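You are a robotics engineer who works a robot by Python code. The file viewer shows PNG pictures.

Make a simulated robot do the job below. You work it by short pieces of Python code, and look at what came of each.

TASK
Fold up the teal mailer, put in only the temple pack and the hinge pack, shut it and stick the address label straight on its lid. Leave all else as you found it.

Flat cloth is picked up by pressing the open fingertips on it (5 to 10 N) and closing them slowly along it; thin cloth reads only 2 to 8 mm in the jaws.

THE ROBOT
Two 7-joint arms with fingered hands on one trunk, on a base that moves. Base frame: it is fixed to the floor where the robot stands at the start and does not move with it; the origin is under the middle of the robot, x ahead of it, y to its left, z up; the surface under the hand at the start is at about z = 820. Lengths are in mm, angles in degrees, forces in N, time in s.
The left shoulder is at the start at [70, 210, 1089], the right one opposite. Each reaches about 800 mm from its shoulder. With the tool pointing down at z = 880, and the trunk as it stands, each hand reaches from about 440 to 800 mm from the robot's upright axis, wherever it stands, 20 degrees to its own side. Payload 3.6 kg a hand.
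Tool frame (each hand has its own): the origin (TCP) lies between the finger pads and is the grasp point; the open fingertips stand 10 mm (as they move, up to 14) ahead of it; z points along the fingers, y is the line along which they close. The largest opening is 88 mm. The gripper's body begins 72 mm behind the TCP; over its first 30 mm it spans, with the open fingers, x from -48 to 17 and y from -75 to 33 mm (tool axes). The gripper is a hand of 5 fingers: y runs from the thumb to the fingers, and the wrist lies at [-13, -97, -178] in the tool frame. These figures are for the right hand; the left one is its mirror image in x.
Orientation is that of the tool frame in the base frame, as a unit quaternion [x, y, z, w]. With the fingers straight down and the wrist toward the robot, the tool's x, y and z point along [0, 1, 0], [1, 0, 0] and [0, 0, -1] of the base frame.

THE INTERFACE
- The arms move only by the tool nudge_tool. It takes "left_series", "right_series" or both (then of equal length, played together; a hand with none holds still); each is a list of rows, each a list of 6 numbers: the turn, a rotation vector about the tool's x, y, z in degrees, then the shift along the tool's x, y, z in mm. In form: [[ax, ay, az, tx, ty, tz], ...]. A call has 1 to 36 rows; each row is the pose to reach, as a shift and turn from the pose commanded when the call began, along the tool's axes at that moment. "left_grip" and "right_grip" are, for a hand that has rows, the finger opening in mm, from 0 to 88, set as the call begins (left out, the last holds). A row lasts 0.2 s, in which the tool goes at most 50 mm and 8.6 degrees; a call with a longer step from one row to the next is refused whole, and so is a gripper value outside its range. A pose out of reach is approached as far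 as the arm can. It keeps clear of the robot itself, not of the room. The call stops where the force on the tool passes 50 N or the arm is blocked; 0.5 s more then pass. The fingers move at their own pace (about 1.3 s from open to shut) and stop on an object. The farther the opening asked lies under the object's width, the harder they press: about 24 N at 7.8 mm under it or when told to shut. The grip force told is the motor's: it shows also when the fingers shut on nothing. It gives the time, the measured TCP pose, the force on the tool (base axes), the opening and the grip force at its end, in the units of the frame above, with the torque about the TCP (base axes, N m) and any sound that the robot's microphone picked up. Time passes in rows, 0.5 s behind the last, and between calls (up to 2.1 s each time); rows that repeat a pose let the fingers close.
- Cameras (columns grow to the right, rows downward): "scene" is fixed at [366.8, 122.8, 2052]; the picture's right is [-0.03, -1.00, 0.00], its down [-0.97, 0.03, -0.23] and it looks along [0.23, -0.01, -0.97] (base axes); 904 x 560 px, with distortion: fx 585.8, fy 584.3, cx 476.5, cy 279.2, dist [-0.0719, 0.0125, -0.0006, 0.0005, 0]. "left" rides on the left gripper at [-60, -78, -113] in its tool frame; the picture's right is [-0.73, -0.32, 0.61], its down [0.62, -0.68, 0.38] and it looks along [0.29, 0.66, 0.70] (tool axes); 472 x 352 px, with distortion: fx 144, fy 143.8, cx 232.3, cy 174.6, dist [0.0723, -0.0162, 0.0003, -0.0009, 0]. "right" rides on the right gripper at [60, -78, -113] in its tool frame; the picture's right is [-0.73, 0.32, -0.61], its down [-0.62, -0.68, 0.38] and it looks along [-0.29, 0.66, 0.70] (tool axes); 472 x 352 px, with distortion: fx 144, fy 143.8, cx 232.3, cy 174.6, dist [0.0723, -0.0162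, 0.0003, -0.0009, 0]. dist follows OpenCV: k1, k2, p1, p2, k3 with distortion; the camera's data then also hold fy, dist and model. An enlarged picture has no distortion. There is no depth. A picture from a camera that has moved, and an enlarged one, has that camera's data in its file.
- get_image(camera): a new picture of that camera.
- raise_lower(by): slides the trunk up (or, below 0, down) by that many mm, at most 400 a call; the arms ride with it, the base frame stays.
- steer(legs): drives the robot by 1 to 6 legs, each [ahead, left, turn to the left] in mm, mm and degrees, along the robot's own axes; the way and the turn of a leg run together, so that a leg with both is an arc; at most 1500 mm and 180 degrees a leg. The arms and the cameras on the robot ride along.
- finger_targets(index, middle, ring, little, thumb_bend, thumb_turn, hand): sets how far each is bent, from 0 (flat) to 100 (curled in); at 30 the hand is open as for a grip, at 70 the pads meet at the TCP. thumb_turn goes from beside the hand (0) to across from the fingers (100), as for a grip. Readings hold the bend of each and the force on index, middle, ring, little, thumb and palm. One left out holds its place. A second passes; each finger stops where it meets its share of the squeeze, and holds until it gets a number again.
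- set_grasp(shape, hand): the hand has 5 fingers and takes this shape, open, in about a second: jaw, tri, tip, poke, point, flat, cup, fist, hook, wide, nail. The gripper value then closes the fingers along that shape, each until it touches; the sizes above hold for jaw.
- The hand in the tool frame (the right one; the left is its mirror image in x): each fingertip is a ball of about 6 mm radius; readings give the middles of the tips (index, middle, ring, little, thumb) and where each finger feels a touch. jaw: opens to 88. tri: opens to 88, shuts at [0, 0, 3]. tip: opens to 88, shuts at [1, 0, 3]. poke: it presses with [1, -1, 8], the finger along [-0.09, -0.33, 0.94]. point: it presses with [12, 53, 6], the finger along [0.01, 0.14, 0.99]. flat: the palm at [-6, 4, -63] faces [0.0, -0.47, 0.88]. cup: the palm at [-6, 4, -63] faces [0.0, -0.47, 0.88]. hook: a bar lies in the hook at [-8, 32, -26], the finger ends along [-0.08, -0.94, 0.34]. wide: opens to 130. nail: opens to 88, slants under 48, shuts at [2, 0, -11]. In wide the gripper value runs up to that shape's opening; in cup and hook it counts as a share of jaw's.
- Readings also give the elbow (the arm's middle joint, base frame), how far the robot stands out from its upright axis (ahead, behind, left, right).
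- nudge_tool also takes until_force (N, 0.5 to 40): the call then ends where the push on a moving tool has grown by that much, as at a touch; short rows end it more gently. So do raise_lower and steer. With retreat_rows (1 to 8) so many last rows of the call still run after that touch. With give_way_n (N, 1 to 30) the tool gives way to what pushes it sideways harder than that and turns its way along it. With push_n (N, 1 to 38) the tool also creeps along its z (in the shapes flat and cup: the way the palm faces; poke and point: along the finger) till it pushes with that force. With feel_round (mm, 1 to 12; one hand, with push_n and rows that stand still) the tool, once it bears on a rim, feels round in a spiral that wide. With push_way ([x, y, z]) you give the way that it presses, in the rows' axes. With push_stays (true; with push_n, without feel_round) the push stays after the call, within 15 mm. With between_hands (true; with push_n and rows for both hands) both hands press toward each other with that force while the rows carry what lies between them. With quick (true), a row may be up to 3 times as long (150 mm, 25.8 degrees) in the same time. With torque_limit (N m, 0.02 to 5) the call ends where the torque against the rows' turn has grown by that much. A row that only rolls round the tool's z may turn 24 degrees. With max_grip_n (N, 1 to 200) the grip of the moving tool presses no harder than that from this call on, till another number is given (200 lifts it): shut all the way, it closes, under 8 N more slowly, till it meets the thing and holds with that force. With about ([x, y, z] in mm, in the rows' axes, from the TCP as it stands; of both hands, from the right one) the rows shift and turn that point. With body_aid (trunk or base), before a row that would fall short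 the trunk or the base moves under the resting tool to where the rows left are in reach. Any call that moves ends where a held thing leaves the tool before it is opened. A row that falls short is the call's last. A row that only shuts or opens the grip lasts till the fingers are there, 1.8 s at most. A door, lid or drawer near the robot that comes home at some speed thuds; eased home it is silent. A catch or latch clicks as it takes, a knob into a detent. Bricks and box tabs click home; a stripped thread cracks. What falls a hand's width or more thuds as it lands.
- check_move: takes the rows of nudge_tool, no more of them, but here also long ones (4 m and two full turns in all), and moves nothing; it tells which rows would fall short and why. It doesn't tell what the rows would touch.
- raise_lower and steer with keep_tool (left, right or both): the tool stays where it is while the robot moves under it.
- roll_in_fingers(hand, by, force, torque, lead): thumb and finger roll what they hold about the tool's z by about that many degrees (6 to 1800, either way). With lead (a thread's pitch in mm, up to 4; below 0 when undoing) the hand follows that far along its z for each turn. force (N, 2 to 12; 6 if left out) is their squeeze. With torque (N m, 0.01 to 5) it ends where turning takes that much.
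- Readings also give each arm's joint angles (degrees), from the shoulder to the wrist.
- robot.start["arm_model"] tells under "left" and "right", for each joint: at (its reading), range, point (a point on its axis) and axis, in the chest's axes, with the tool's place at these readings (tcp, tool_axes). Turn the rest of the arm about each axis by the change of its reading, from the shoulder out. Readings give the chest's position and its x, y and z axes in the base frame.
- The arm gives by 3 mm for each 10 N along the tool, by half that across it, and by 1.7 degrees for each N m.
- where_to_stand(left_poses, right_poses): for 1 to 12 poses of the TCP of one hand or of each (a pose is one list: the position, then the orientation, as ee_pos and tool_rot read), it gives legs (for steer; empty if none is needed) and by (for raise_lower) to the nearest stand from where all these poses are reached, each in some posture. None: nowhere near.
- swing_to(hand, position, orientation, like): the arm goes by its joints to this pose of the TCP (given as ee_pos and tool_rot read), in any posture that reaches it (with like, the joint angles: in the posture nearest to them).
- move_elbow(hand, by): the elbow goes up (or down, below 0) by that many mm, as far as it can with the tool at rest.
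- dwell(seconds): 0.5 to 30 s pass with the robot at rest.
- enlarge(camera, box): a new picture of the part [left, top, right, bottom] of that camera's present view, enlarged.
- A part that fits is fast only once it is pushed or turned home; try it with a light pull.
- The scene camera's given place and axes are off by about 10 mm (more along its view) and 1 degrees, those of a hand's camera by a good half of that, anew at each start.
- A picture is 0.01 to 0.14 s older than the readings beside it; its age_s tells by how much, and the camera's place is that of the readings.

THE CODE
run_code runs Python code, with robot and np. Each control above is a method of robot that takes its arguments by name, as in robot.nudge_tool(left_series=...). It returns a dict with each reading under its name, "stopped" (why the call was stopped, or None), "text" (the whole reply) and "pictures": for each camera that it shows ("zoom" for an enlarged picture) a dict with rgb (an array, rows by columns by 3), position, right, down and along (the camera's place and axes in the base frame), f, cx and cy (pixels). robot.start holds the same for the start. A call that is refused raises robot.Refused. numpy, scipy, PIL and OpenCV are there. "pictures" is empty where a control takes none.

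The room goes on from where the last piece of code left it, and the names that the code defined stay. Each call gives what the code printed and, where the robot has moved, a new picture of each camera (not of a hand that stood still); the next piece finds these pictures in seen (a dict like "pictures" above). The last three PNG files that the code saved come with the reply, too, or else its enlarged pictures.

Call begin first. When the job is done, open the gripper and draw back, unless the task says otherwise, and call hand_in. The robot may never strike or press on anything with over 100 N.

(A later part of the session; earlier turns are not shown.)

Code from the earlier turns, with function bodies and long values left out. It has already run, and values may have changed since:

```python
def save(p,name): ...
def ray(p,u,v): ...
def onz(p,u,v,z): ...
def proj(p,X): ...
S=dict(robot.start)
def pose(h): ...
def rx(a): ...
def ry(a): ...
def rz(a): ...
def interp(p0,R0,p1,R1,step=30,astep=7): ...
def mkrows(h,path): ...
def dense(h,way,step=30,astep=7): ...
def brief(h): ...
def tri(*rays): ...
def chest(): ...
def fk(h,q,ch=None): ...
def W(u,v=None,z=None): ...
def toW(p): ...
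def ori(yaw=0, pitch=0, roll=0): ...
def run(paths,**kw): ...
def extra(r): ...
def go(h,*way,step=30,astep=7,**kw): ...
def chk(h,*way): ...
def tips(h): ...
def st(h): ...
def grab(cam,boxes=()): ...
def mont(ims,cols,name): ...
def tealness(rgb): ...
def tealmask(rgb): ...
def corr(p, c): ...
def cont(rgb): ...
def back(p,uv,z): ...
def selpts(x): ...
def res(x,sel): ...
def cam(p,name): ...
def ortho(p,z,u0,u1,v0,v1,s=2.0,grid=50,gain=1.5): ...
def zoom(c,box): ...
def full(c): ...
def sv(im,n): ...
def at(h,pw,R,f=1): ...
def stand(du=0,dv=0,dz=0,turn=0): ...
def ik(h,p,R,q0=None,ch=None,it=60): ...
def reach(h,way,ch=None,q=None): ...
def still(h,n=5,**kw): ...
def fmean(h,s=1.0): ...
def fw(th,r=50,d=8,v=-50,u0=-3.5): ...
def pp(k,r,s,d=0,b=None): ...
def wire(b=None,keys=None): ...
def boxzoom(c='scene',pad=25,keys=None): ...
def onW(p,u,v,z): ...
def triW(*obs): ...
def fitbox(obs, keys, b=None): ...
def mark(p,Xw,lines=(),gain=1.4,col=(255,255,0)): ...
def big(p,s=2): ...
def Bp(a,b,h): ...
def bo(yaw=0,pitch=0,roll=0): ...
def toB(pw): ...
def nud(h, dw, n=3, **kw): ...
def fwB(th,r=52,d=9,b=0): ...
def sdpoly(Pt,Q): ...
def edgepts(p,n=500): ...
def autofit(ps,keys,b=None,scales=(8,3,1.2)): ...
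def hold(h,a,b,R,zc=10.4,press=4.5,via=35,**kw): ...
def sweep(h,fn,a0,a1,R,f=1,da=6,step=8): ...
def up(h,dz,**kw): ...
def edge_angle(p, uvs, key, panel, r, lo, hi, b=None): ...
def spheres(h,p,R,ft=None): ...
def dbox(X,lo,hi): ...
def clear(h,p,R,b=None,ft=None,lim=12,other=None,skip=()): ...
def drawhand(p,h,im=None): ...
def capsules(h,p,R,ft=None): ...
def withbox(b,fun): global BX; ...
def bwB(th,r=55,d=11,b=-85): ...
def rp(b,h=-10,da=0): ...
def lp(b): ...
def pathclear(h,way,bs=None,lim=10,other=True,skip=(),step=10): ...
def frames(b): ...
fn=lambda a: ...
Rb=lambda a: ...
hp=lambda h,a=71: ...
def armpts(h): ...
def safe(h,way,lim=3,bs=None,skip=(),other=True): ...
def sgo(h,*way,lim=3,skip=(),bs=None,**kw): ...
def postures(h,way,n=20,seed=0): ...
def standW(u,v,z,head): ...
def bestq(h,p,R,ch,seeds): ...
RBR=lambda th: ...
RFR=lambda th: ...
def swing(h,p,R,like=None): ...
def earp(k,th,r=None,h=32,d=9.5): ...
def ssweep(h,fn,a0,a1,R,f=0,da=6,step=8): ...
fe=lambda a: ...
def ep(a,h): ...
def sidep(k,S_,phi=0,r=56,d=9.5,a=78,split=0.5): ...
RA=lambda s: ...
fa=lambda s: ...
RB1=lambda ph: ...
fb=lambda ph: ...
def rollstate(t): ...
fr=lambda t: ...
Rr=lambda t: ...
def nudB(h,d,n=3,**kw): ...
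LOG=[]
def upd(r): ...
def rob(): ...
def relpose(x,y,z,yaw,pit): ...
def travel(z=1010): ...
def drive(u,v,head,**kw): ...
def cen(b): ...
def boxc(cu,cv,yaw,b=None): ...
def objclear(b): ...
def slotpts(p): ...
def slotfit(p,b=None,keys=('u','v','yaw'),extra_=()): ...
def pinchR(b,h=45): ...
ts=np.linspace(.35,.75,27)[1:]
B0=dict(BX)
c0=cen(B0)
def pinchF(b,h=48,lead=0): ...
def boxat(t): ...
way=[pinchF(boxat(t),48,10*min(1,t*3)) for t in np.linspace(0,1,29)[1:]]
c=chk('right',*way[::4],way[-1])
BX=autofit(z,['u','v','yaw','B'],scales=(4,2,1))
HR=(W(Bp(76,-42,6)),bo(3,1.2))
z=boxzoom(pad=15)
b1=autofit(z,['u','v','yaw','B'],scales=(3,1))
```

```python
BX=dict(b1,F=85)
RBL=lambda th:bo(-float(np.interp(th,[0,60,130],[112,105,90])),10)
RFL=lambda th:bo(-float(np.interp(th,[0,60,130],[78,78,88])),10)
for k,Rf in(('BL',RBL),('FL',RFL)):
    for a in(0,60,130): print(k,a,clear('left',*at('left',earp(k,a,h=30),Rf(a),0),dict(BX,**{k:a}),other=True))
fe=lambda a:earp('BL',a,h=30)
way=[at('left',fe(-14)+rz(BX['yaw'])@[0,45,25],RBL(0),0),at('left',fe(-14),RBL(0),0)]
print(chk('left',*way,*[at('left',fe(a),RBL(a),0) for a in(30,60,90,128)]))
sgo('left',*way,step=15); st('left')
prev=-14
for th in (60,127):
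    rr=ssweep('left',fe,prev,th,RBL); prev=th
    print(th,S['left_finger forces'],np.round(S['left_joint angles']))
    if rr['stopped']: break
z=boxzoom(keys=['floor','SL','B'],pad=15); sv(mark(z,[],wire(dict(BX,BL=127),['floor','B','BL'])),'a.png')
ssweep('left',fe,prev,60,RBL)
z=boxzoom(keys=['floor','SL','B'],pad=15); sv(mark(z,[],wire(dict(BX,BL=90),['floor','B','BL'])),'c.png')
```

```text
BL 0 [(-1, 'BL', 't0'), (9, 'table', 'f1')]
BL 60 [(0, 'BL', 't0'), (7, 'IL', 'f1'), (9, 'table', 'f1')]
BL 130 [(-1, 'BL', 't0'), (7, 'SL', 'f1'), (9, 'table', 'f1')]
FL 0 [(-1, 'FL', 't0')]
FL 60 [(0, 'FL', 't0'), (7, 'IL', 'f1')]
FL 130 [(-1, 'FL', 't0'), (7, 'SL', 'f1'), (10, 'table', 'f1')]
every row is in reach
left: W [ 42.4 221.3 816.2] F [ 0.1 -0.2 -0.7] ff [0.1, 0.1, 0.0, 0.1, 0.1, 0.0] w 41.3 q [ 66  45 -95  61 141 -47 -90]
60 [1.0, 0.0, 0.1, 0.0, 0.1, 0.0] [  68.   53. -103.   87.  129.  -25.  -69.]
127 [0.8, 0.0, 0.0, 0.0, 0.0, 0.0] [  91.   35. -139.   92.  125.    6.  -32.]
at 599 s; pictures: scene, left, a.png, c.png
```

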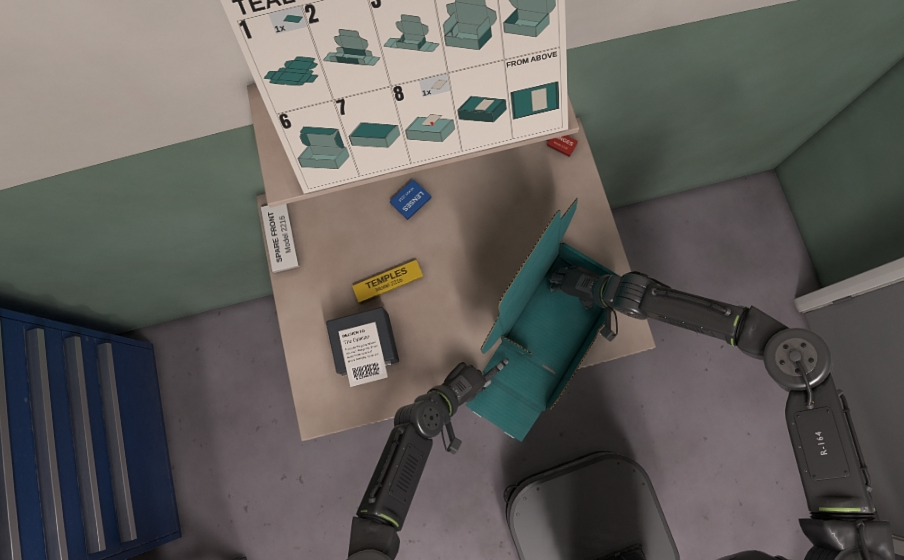

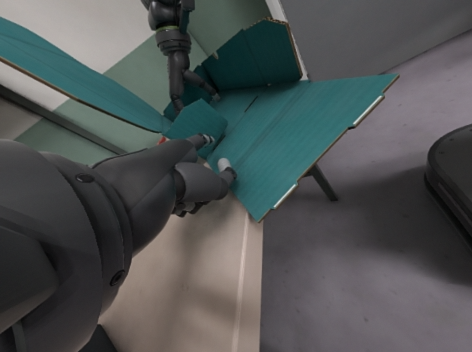

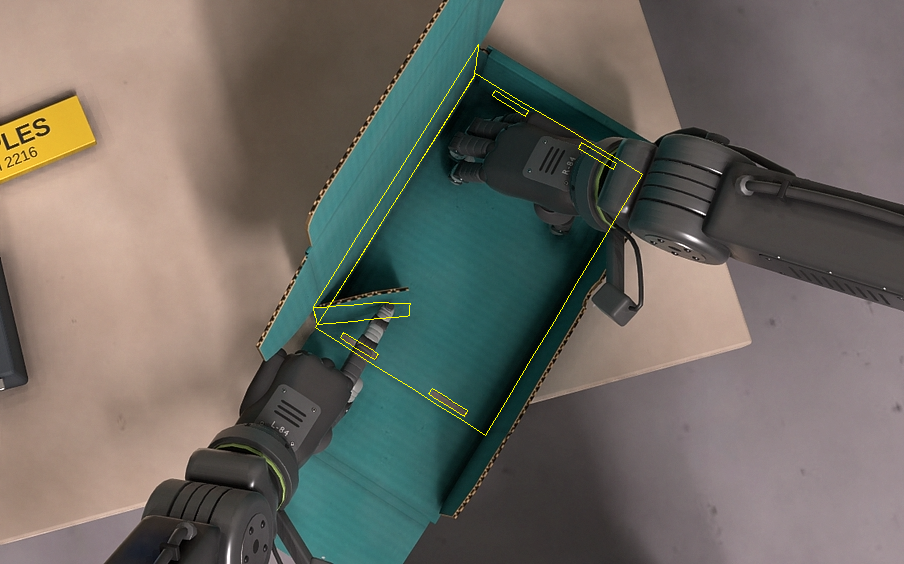

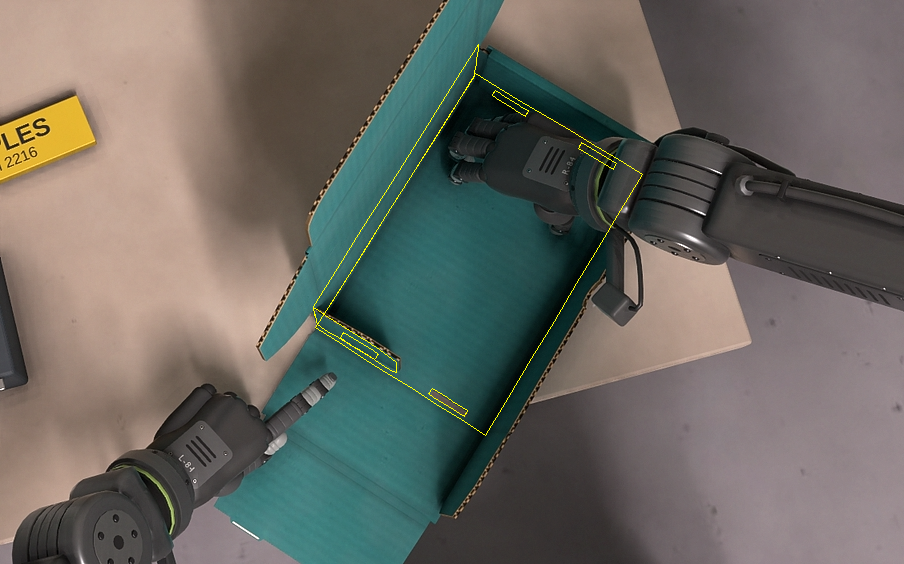

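```python
BX['BL']=91
fe=lambda a:earp('FL',a,h=30)
sgo('left',at('left',Bp(90,215,38),bo(-95,10),0),at('left',Bp(-25,215,36),RFL(0),0),at('left',fe(-13),RFL(0),0),step=15); st('left')
prev=-13
for th in (60,125):
    rr=ssweep('left',fe,prev,th,RFL); prev=th
    print(th,S['left_finger forces'],np.round(S['left_joint angles']))
    if rr['stopped']: break
ssweep('left',fe,prev,60,RFL)
z=boxzoom(keys=['floor','SL','B'],pad=15); sv(mark(z,[],wire(dict(BX,FL=90),['floor','F','FL','BL'])),'c.png')
BX['FL']=90
sgo('left',at('left',Bp(78,300,60),bo(-88,25),0),step=15)
upd(robot.set_grasp(shape='flat',hand='left')); upd(robot.dwell(seconds=2)); print(S['left_fingertips'])
RA=lambda s:bo(-90,float(np.interp(s,[0,60,90],[33,30,26])))
fa=lambda s:sidep('L',s)[0]
for s in(-7,0,30,60,90): print(s,clear('left',*at('left',fa(s),RA(s),1),sidep('L',max(s,0))[1],other=True))
for ph in(30,60,90): print(ph,clear('right',*pose('right'),sidep('L',90,ph,split=.9)[1],lim=20,skip=('floor','table')))
```

```text
left: W [-150.    62.3  818.3] F [-0.3  0.2  0.4] ff [0.0, 0.1, 0.0, 0.0, 0.0, 0.0] w 40.0 q [  83   43 -140  129  164   49  -77]
60 [0.7, 0.0, 0.0, 0.0, 0.0, 0.1] [  91.   42. -143.  119.  164.   35.  -71.]
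125 [0.6, 0.1, 0.0, 0.0, 0.0, 0.1] [  94.   33. -142.  108.  164.   22.  -66.]
[[-10.4, 80.4, -21.4], [9.3, 89.2, -15.2], [26.7, 81.9, -20.0], [45.2, 61.2, -27.4], [-33.8, 48.0, -39.3]]
-7 [(11, 'IL', 't1')]
0 [(-4, 'IL', 't1')]
30 [(-1, 'IL', 't1')]
60 [(-1, 'IL', 't1')]
90 [(-1, 'IL', 't1')]
30 [(12, 'B', 'f1'), (13, 'IR', 'palm'), (15, 'TR', 'palm')]
60 [(12, 'B', 'f1'), (13, 'IR', 'palm'), (15, 'TR', 'palm')]
90 [(12, 'B', 'f1'), (13, 'IR', 'palm'), (15, 'TR', 'palm')]
at 619 s; pictures: scene, left, c.png
```

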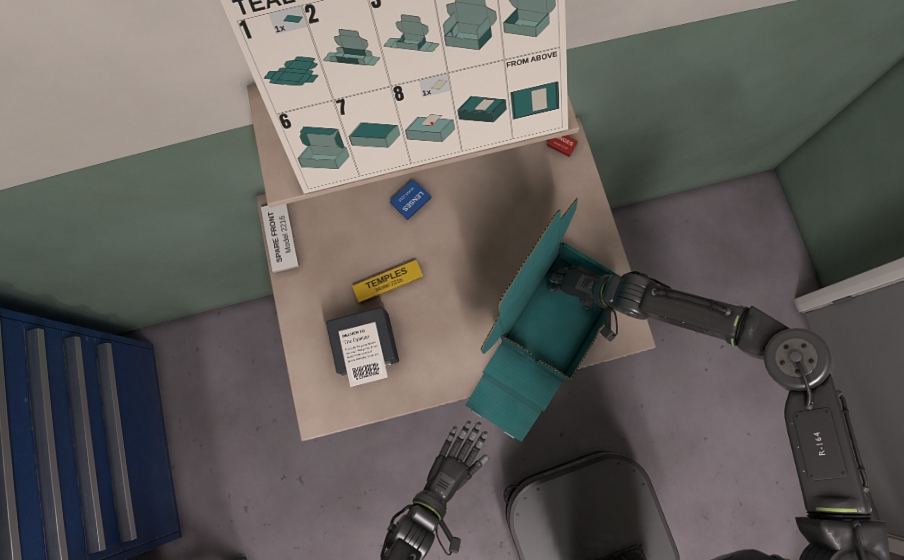

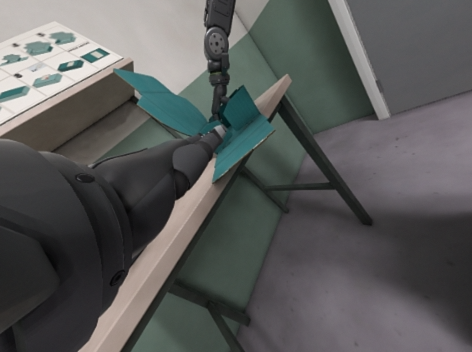

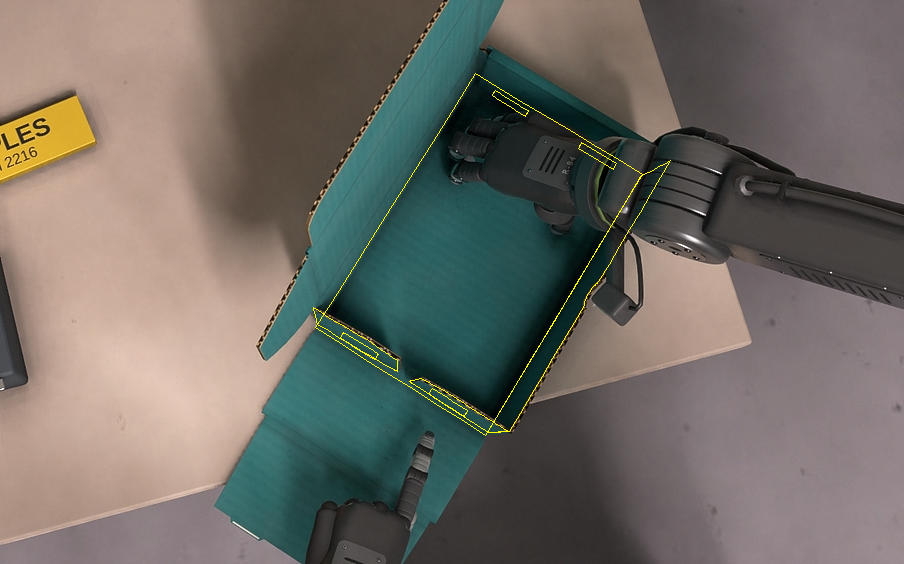

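```python
RB1=lambda ph:bo(-90,float(np.interp(ph,[0,50,100],[26,18,2])))
fb=lambda ph:sidep('L',90,ph,r=float(np.interp(ph,[0,90],[56,52])),split=0.8)[0]
way=[at('left',Bp(78,320,30),RA(0),1),at('left',Bp(78,320,-25),RA(0),1),at('left',fa(-7),RA(0),1)]
allw=way+[at('left',fa(s),RA(s),1) for s in(20,40,60,90)]+[at('left',fb(s),RB1(s),1) for s in(30,60,100)]
c=chk('left',*allw); print(c); st('left')
if c.startswith('every'):
    sgo('left',*way,step=15); st('left')
    prev=-7
    for th in (45,90):
        rr=ssweep('left',fa,prev,th,RA,1,da=3,step=10); prev=th
        print(th,S['left_finger forces'],np.round(S['left_joint angles']),S['right_finger forces'])
    z=boxzoom(keys=['floor','SL','IL','B'],pad=15); sv(mark(z,[],wire(sidep('L',th)[1],['floor','SL','TL','IL'])),'a.png')
    prev=0
    for ph in (30,65,100):
        rr=ssweep('left',fb,prev,ph,RB1,1,da=4); prev=ph
        print(ph,S['left_finger forces'],np.round(S['left_joint angles']),S['right_finger forces'])
        if rr['stopped'] or max(S['left_finger forces'])>6: break
    b=sidep('L',90,ph,split=0.8)[1]
    z=boxzoom(keys=['floor','SL','IL','B'],pad=15); sv(mark(z,[],wire(b,['floor','SL','TL','IL'])),'b.png')
```

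```text
every row is in reach
left: W [-138.5  224.4  827.5] F [-0.1 -0.1 -0.3] ff [0.0, 0.0, 0.1, 0.1, 0.0, 0.0] w 80.4 q [  73   81 -125  114   48   16    9]
left: W [-122.3  181.4  733.3] F [-1.   0.7 -0.2] ff [0.0, 0.0, 0.0, 0.1, 0.0, 0.0] w 80.4 q [  52   61 -118   92   60   37   -4]
45 [0.0, 0.7, 0.0, 0.0, 0.1, 0.0] [  62.   75. -109.  116.   66.   14.   -8.] [0.2, 2.5, 0.1, 0.0, 7.3, 0.2]
90 [0.0, 0.7, 0.1, 0.1, 0.0, 0.0] [  90.   57. -128.  117.  136.   13.  -58.] [0.2, 2.6, 0.1, 0.0, 7.1, 0.0]
30 [0.1, 1.8, 0.1, 0.0, 0.1, 0.1] [ 100.   47. -137.  115.  148.   16.  -60.] [0.1, 2.2, 0.0, 0.0, 7.0, 0.0]
65 [0.1, 2.0, 0.0, 0.0, 0.1, 0.1] [ 107.   35. -144.  110.  158.   14.  -57.] [0.1, 2.2, 0.1, 0.0, 7.0, 0.1]
left hand would fall short: row 2, 3 (row 2: joint 3, 5 at its end (1 is at the shoulder); short by 4.0 mm and 4.0 degrees; another posture of the arm reaches the last pose; with body_aid the robot looks for a place from which the rows are in reach)
Traceback (most recent call last):
  File "code81", line 16, in <module>
    rr=ssweep('left',fb,prev,ph,RB1,1,da=4); prev=ph
  File "code59", line 12, in ssweep
    if not c.startswith('every'): print(c); raise RuntimeError('reach')
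                                            ^^^^^^^^^^^^^^^^^^^^^^^^^^^
RuntimeError: reach
at 634 s; pictures: scene, left, a.png
```

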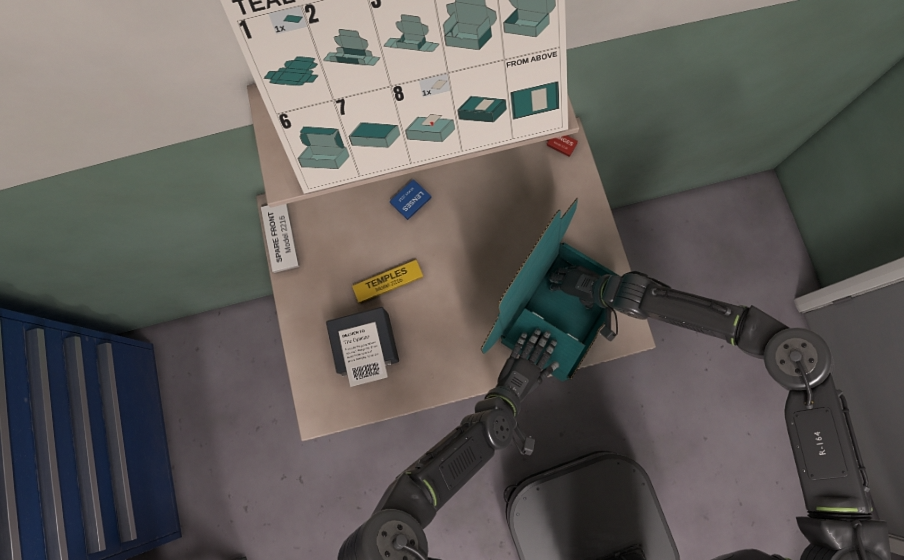

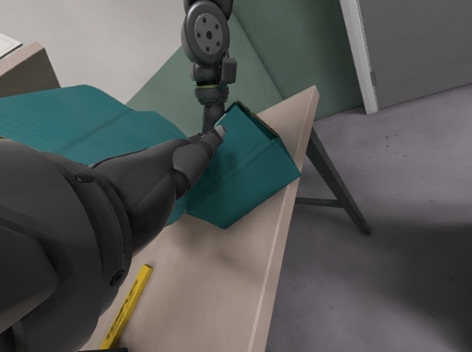

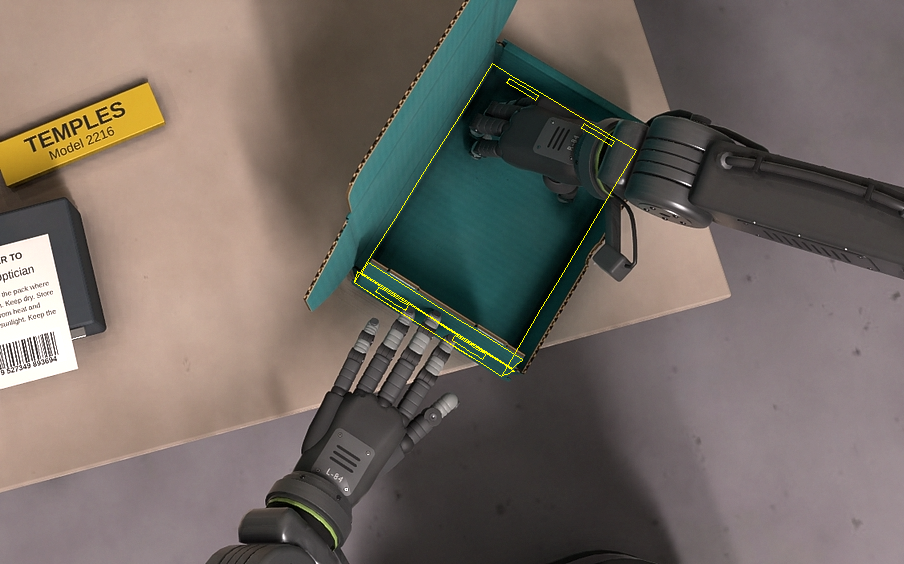

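```python
ssweep('left',fb,65,0,RB1,1,da=6); ssweep('left',fa,90,62,RA,1,da=4); print(S['left_finger forces'])
go('left',at('left',Bp(78,235,125),RA(60),1),step=15); st('left')
r=upd(robot.move_elbow(hand='left',by=-130)); st('left'); print(extra(r))
upd(robot.set_grasp(shape='jaw',hand='left')); upd(robot.dwell(seconds=1.5)); print(S['left_fingertips'])
z=boxzoom(keys=['floor','SL','IL','B'],pad=15); pl=zoom('left',[170,0,410,220])
b=autofit([z,pl],['SL','TL'],dict(BX,SL=68,TL=30,IL=0),scales=(8,3,1))
sv(mark(z,[],wire(b,['floor','SL','TL','IL'])),'a.png'); sv(mark(big(pl),[],wire(b,['SL','TL','IL'])),'b.png')
JM=np.array([8.8,50.3,3.0])
def rollstate(t):
    S_=float(np.interp(t,[0,1,3],[62,90,90])); ph=float(np.interp(t,[0,1,2,3],[20,50,100,138])); return S_,ph
fr=lambda t:sidep('L',*rollstate(t),r=float(np.interp(t,[0,3],[57,53])),a=77,split=float(np.interp(t,[0,2,3],[1,.85,.65])))[0]
Rr=lambda t:bo(-90,float(np.interp(t,[0,1,2,3],[30,22,6,0])))
for t in(0,1,2,3):
    bb=sidep('L',*rollstate(t),split=.8)[1]; print(t,toB(toW(at('left',fr(t),Rr(t),JM)[0])),clear('left',*at('left',fr(t),Rr(t),JM),bb,other=True))
way=[at('left',fr(t),Rr(t),JM) for t in np.linspace(0,3,31)]
print(chk('left',*way[::3],(W(Bp(68,116,28)),bo(-90,0))))
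```

```text
[0.0, 0.0, 0.1, 0.0, 0.0, 0.0]
left: W [-109.5  169.8  892.9] F [-0.3  0.4  0.9] ff [0.0, 0.0, 0.0, 0.0, 0.1, 0.1] w 80.4 q [  76   80 -118  122   60   10    2]
left: W [-109.5  169.8  892.9] F [0.1 0.4 0.6] ff [0.1, 0.0, 0.1, 0.0, 0.1, 0.1] w 80.4 q [  76   80 -118  122   60   10    2]
left hand out of reach, approached as far as the arm can: row 1
[[-4.8, 50.3, 1.8], [9.0, 51.2, 2.9], [22.8, 50.7, -0.2], [36.4, 48.0, -16.9], [1.0, -51.5, 1.2]]
{'SL': 68.2, 'TL': 21.3} inl 0.54
0 [ 68.2 217.3 104.4] [(-2, 'IL', 't1')]
1 [ 68.2 125.5 105.6] [(-1, 'IL', 't1')]
2 [ 68.2 107.7  72.3] [(-1, 'IL', 't1')]
3 [ 68.2 120.3  44.1] [(2, 'IL', 't1')]
every row is in reach
at 647 s; pictures: scene, left, a.png, b.png
```

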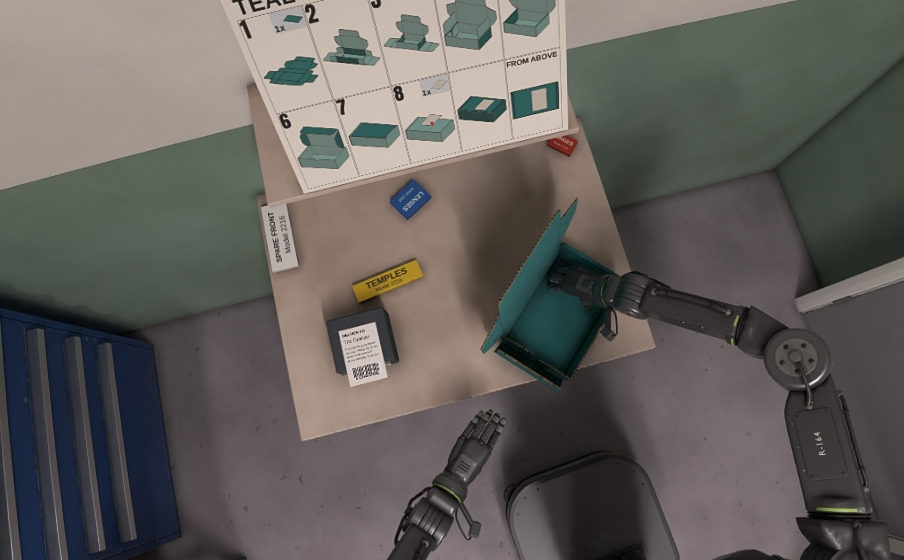

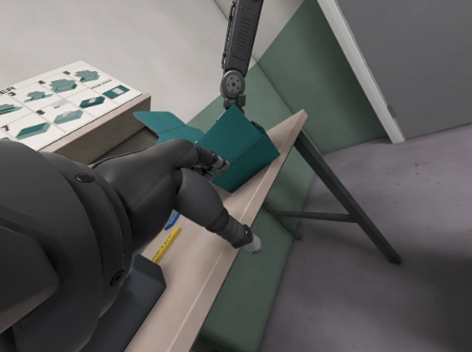

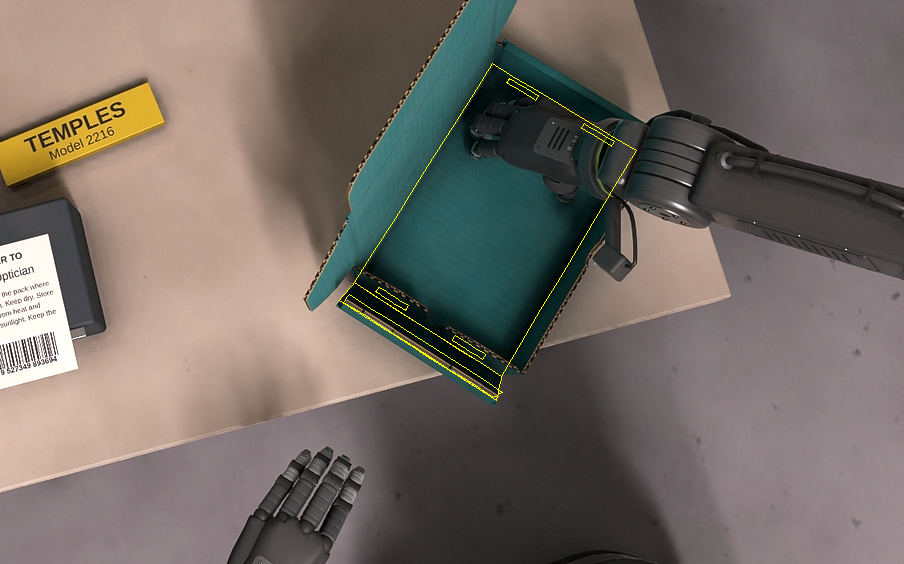

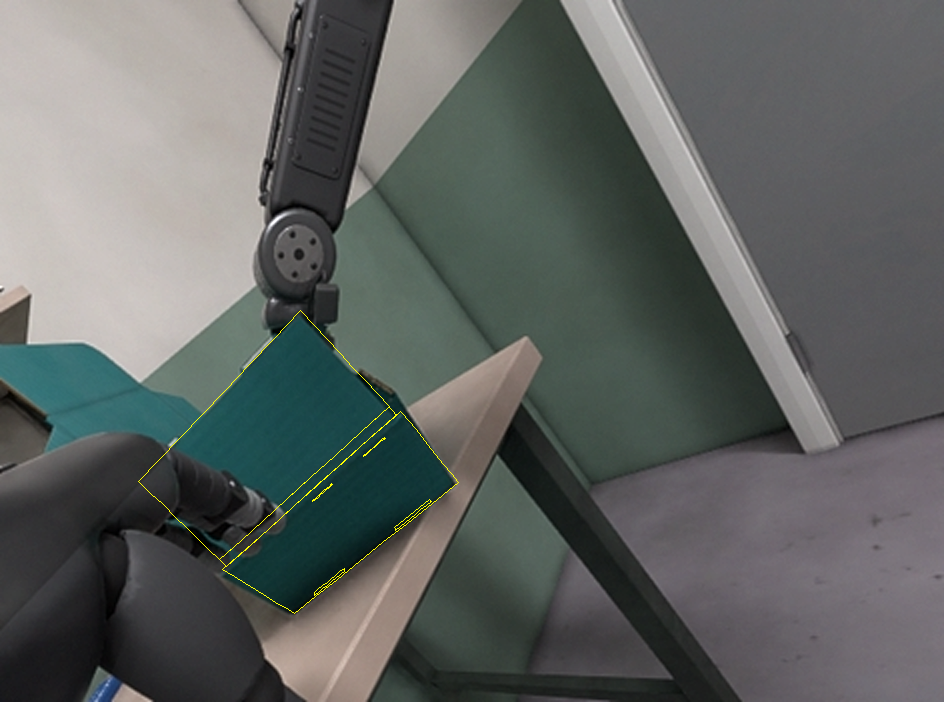

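```python
BX.update(SL=68,TL=21,IL=0)
Rr=lambda t:bo(-90,float(np.interp(t,[0,1,2,3],[16,12,4,0])))
fr=lambda t:sidep('L',*rollstate(t),r=float(np.interp(t,[0,1,3],[60,58,53])),a=77,split=float(np.interp(t,[0,2,3],[1,.85,.65])))[0]
for t in(0,0.5,1,2):
    bb=sidep('L',*rollstate(t),split=.8)[1]; print(t,clear('left',*at('left',fr(t),Rr(t),JM),bb,other=True))
sgo('left',at('left',fr(0)+rz(BX['yaw'])@[0,35,0],bo(-85,0),JM),step=15,left_grip=88); st('left')
sgo('left',at('left',fr(0)+rz(BX['yaw'])@[0,8,0],Rr(0),JM),step=15); st('left')
way=[at('left',fr(t),Rr(t),JM) for t in np.linspace(0,3,31)]
for i0,i1 in((0,11),(11,21),(21,31)):
    c=chk('left',*way[i0::3],(W(Bp(68,116,28)),bo(-90,0)))
    if not c.startswith('every'): print(c);break
    go('left',*way[i0:i1],step=7); st('left')
b=sidep('L',90,138,split=.65)[1]
z=boxzoom(keys=['floor','SL','IL','B'],pad=15); sv(mark(z,[],wire(b,['floor','SL','TL','IL'])),'a.png')
sv(mark(big(full('right')),[],wire(b,['SL','TL','IL']),gain=1.6),'c.png')
```

```text
0 [(-2, 'IL', 't1')]
0.5 [(-2, 'IL', 't1')]
1 [(-2, 'IL', 't1')]
2 [(-1, 'IL', 't1')]
left: W [-82.3 131.  955.4] F [-0.1  0.1  0.2] ff [0.0, 0.0, 0.1, 0.1, 0.1, 0.0] w 83.0 q [ 64  66 -75 129  64 -54  19]
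left: W [-62.  116.  939.9] F [0.5 0.5 0.3] ff [0.1, 0.0, 0.0, 0.0, 0.0, 0.0] w 83.0 q [ 56  68 -76 125  61 -30  11]
left: W [  6.5  36.7 938.2] F [-0.7  1.1  1.4] ff [0.0, 1.3, 0.0, 0.0, 0.1, 0.1] w 82.6 q [ 62  46 -75 110  58 -43  15]
left: W [ 22.9  23.7 897.8] F [-0.4  0.5  1.3] ff [0.1, 1.6, 0.0, 0.0, 0.1, 0.1] w 82.9 q [ 63  37 -78 100  60 -48  12]
left: W [ 10.1  34.4 863. ] F [ 1.5 -0.3  1.6] ff [1.3, 0.6, 0.0, 0.0, 0.0, 0.1] w 81.5 q [ 62  38 -82  98  60 -48  12]
at 661 s; pictures: scene, left, a.png, c.png
```

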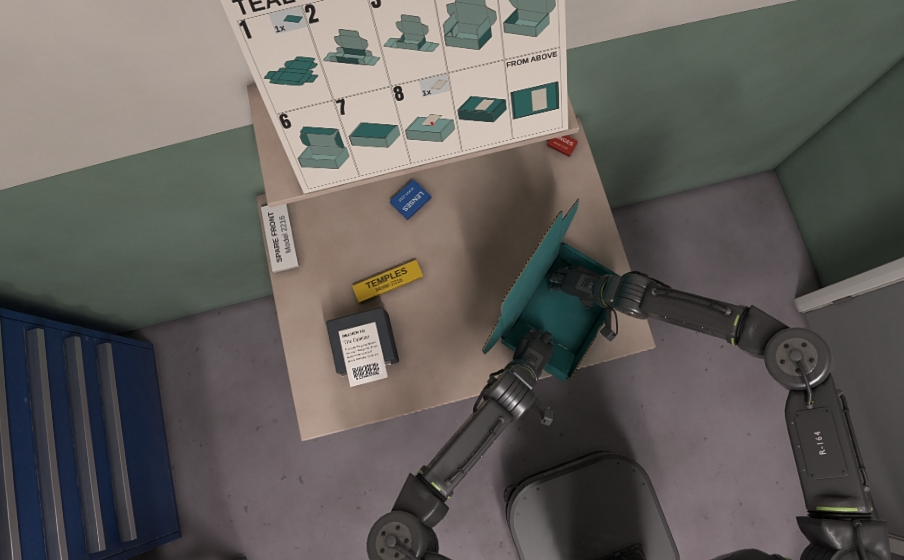

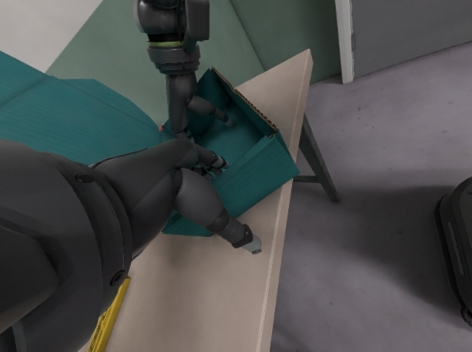

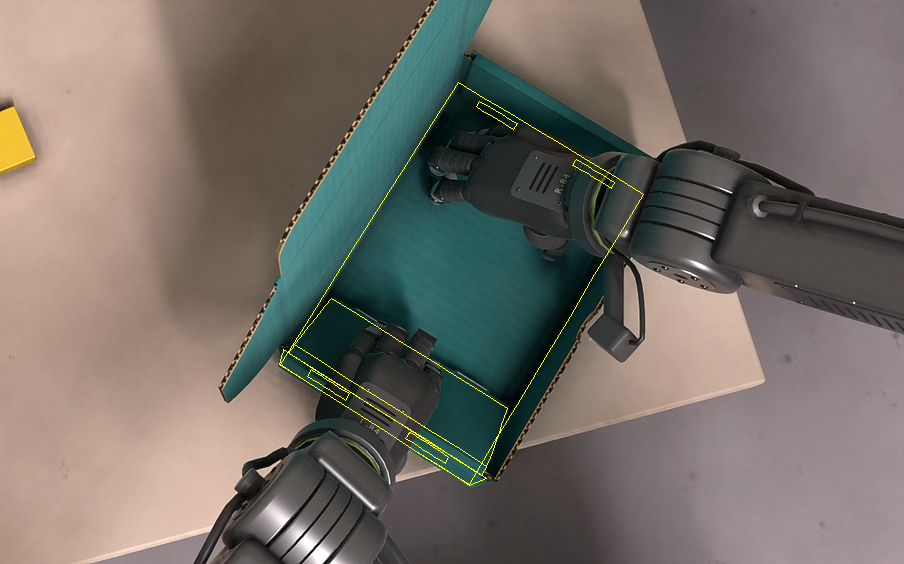

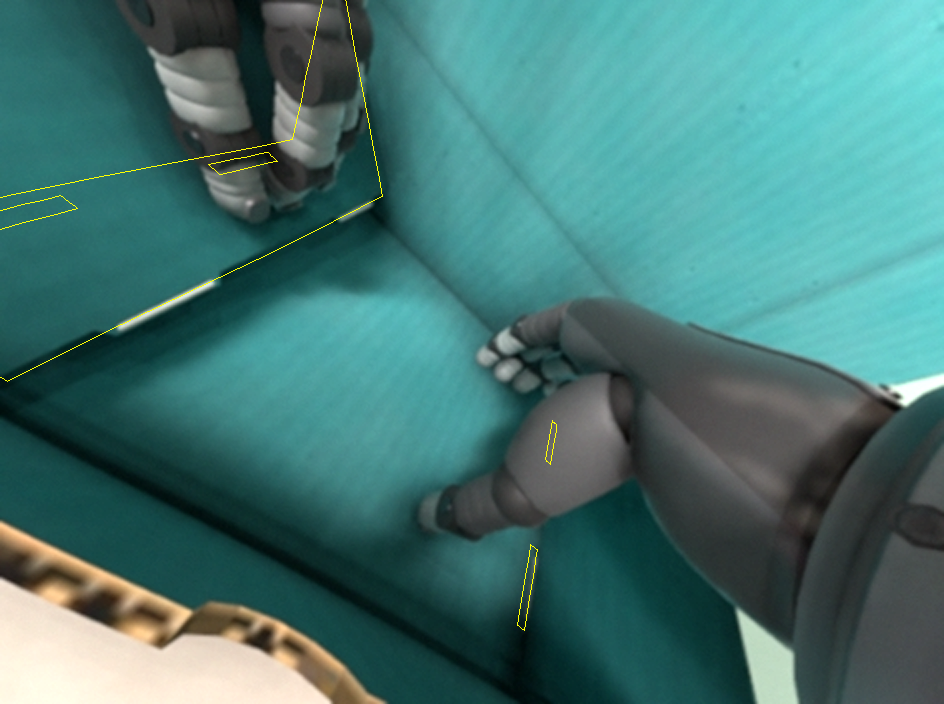

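```python
RP_=bo(-90,0)
for g,b_,h in((62,120,37),(38,119,31),(22,118.5,29)):
    r=run({'left':dense('left',[(W(Bp(68,b_,h)),RP_)],step=2)+[(W(Bp(68,b_,h)),RP_)]*3},left_grip=g,max_grip_n=15); st('left'); print(np.round(toB(tips('left'))[[1,4]],1).tolist())
p1=big(zoom('right',[0,20,180,150]))
r=still('left',8,left_grip=0,max_grip_n=24); st('left'); print(np.round(toB(tips('left'))[[0,1,4]],1).tolist()); print(r['text'][-700:])
p2=big(zoom('right',[0,20,180,150]))
mont([mark(p1,[],[],gain=1.8),mark(p2,[],[],gain=1.8)],1,'c.png')
```

```text
left: W [ 14.3  34.  858.5] F [ 0.8 -1.7  0.8] ff [1.7, 0.0, 0.0, 0.1, 0.0, 0.0] w 61.5 q [ 62  37 -82  97  60 -47  11]
[[79.0, 78.1, 33.7], [69.8, 146.2, 34.3]]
left: W [ 12.6  32.9 855.5] F [ 1.9 -1.9 -0.6] ff [1.3, 1.2, 0.1, 0.0, 0.1, 0.0] w 40.3 q [ 61  37 -82  97  59 -47  12]
[[77.4, 88.6, 30.7], [67.2, 137.0, 31.4]]
left: W [ 12.7  32.9 852.2] F [ 2.1 -2.1  3.7] ff [6.3, 4.0, 1.1, 0.2, 9.3, 0.0] w 27.6 q [ 61  36 -82  97  59 -46  11]
[[76.7, 96.0, 27.4], [66.1, 127.1, 30.6]]
left: W [ 12.1  33.8 852.5] F [-1.   1.5  4.4] ff [9.3, 4.8, 1.7, 0.1, 17.4, 0.0] w 21.6 q [ 61  37 -82  97  59 -46  11]
[[62.3, 101.6, 28.0], [76.6, 101.4, 28.9], [66.7, 126.8, 30.1]]
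t_bend: [38.0, 38.0, 38.0, 38.0, 39.0, 98.0]
right_finger forces: [0.2, 2.2, 0.0, 0.1, 7.2, 0.0]
right_fingertips: [[5.0, 40.7, 3.3], [-9.6, 40.8, 2.9], [-23.9, 41.8, 0.7], [-35.3, 40.8, -13.0], [1.4, -43.3, 1.9]]
right_touch: [-, [-6.6, 42.3, 9.1], -, -, [4.2, -47.4, 8.4]]
right_joint angles: [85.3, 21.4, -122.1, 67.3, 93.3, -19.5, 8.5]
right_elbow: [423.1, -387.1, 1163.6]
left joints allow a turn about the tool's z of: [90.0, -150.0]
trunk travel left (down, up): [-738.0, 202.0]
robot x, y, heading: [-14.6, -206.0, 17.4]
stands out: [691.0, 267.0, 439.0, 377.0]
chest position: [-10.7, -208.7, 1201.9]
chest axes: [[0.9545, 0.2983, -0.0015], [-0.2983, 0.9545, -0.0008], [0.0012, 0.0012, 1.0]]
at 669 s; pictures: scene, left, c.png
```

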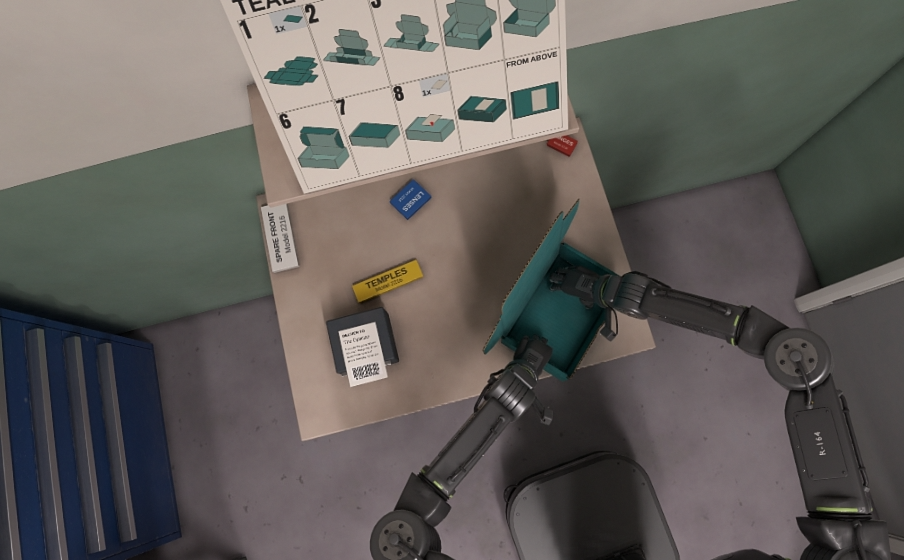

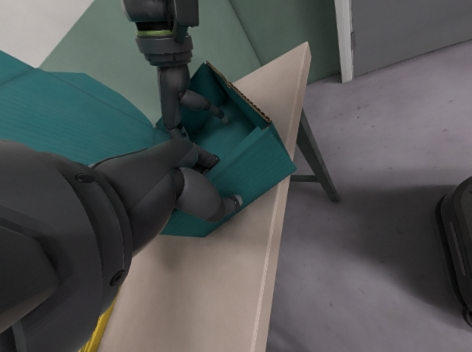

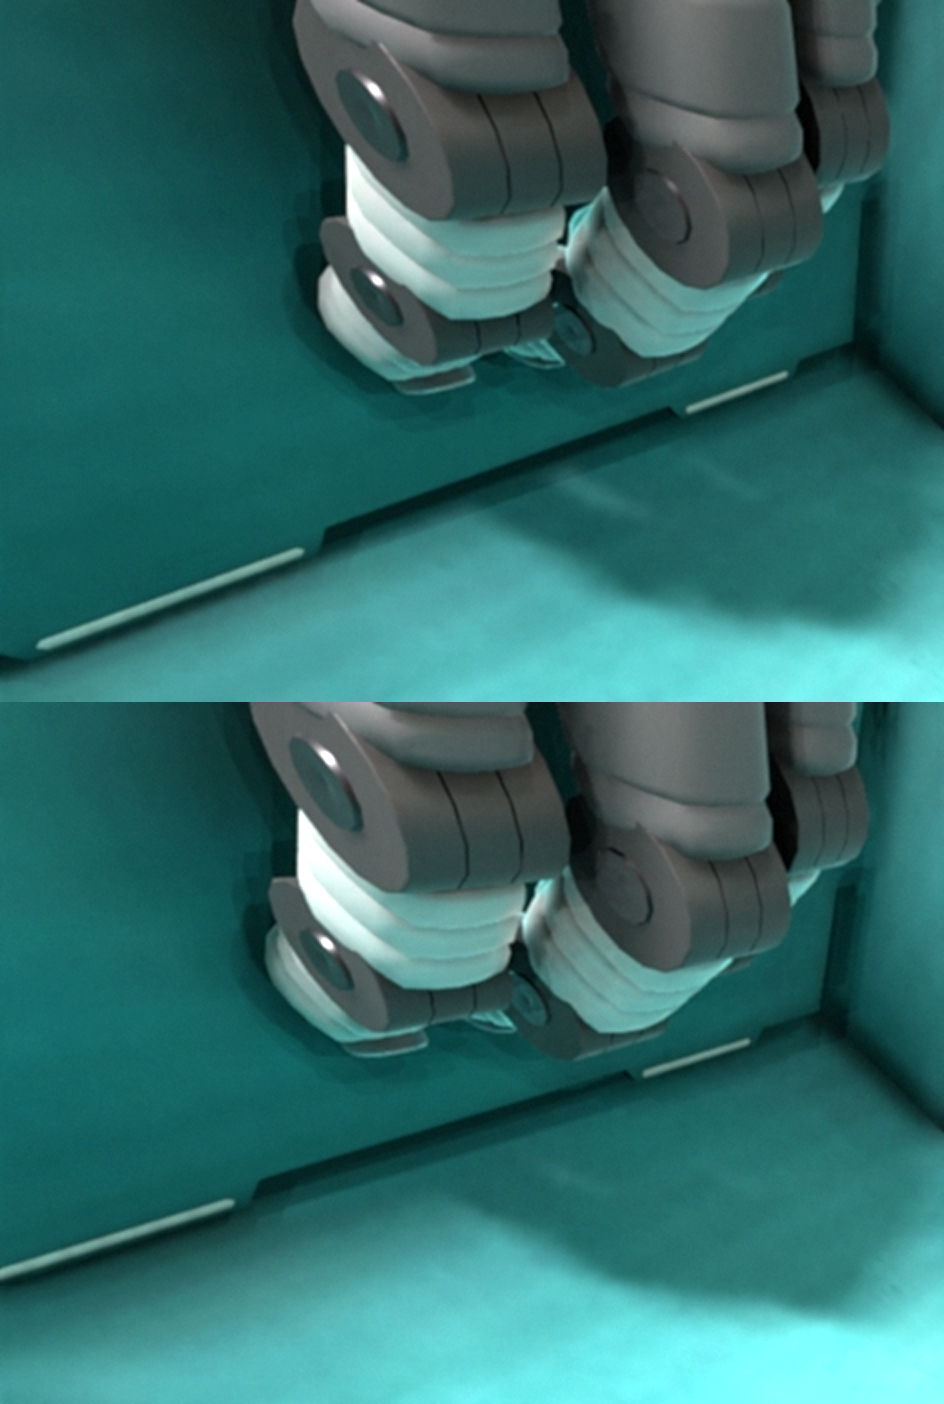

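```python
r=nudB('left',(0,1.5,1.5),4,left_grip=0,max_grip_n=30); r=still('left',6); st('left'); print(np.round(toB(tips('left'))[[0,1,4]],1).tolist(),S['left_finger_force'])
p2=big(zoom('right',[0,20,180,150])); sv(mark(p2,[],[],gain=1.8),'c.png')
```

```text
left: W [ 11.1  34.3 850.6] F [-1.4  1.4  0.8] ff [8.4, 4.6, 2.1, 1.3, 18.4, 0.0] w 16.0 q [ 60  37 -82  97  58 -46  12]
[[62.2, 106.9, 26.1], [76.7, 105.8, 26.4], [66.5, 123.5, 29.8]] 24.1
at 673 s; pictures: scene, left, c.png
```

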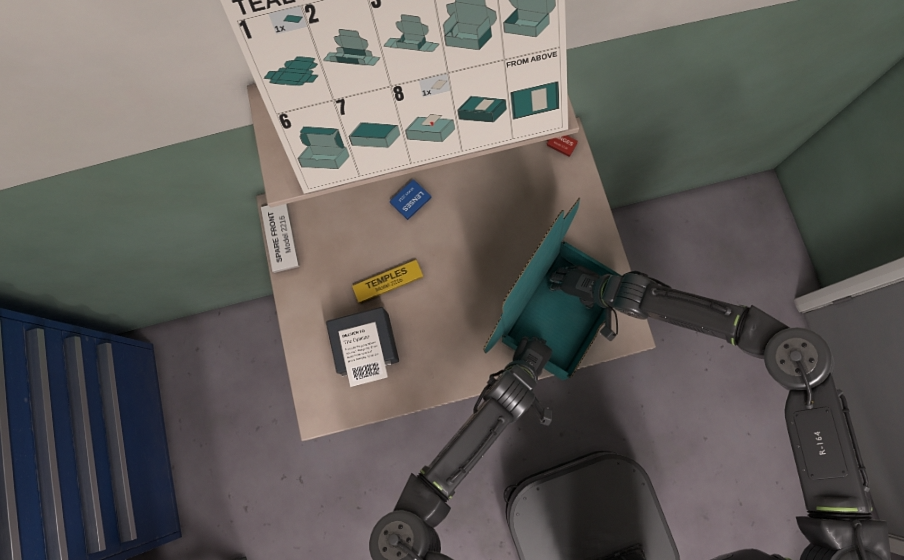

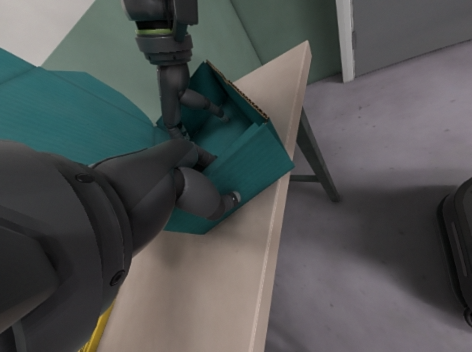

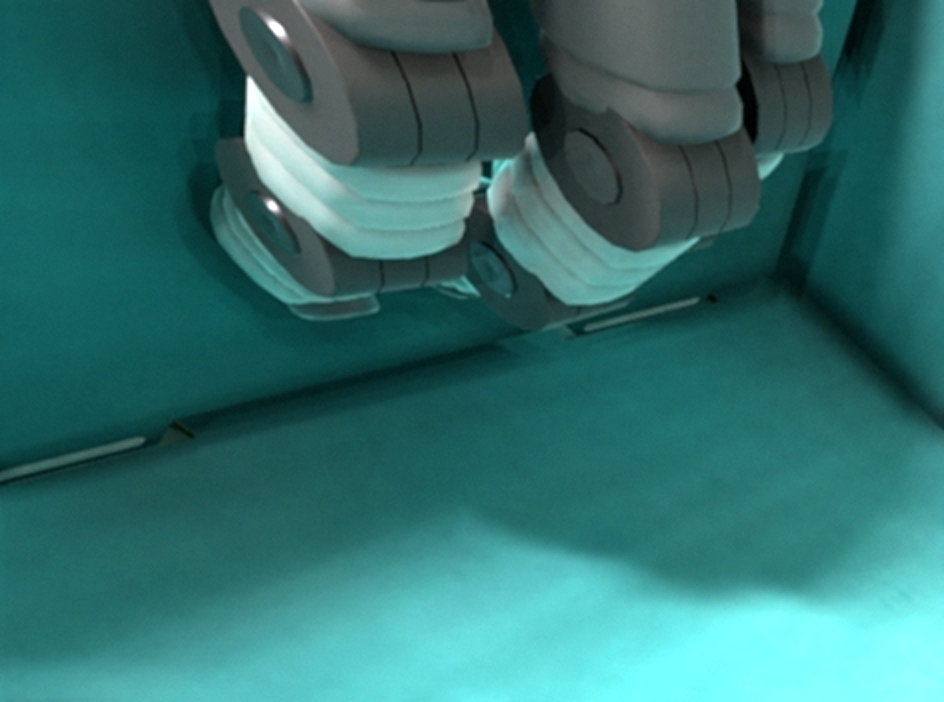

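```python
BX.update(SL=90,TL=90,IL=90,BL=90,FL=90)
still('left',6,left_grip=45,max_grip_n=200); up('left',75)
go('left',(W(Bp(50,210,140)),bo(-85,5))); upd(robot.dwell(seconds=2))
sv(mark(big(zoom('right',[0,0,200,150])),[],[],gain=1.8),'c.png')
z=boxzoom(pad=15); BX=autofit(z,['u','v','yaw','B'],dict(BX,B=86),scales=(4,2,1)); sv(mark(z,[],wire()),'a.png'); sv(mark(z,[],gain=1.7),'b.png')
print(set(l.split(':')[0] for t in LOG for l in t.split('\n')))
```

```text
SOUND: heard: click, click
{'u': 45.7, 'v': -100.1, 'yaw': 42.1, 'B': 86.0} inl 0.54
{'heard', 'right_elbow', 'chest position', 'left hand out of reach, approached as far as the arm can', 'left_force', 'left_joint angles', "right joints allow a turn about the tool's z of", 'chest axes', 'left_elbow', 'left_touch', 'right_mean force', 'trunk travel left (down, up)', 'right_finger_force', 'right_joint angles', 'right_fingertips', 'robot x, y, heading', 'right_shape', 'stands out', 'left_shape', 'right_ee_pos', "left joints allow a turn about the tool's z of", 'right_force', 'right_gripper_width', 'left_bend', 'left_tool_rot', 'right_finger forces', 'left_finger forces', 'right_moment', 'left_finger_force', 'left_mean force', 'right_touch', 'left_fingertips', 'right_tool_rot', 'left_moment', 'left_gripper_width', 'left_ee_pos', 'time', 'right_bend'}
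at 681 s; pictures: scene, left, c.png, a.png, b.png
```

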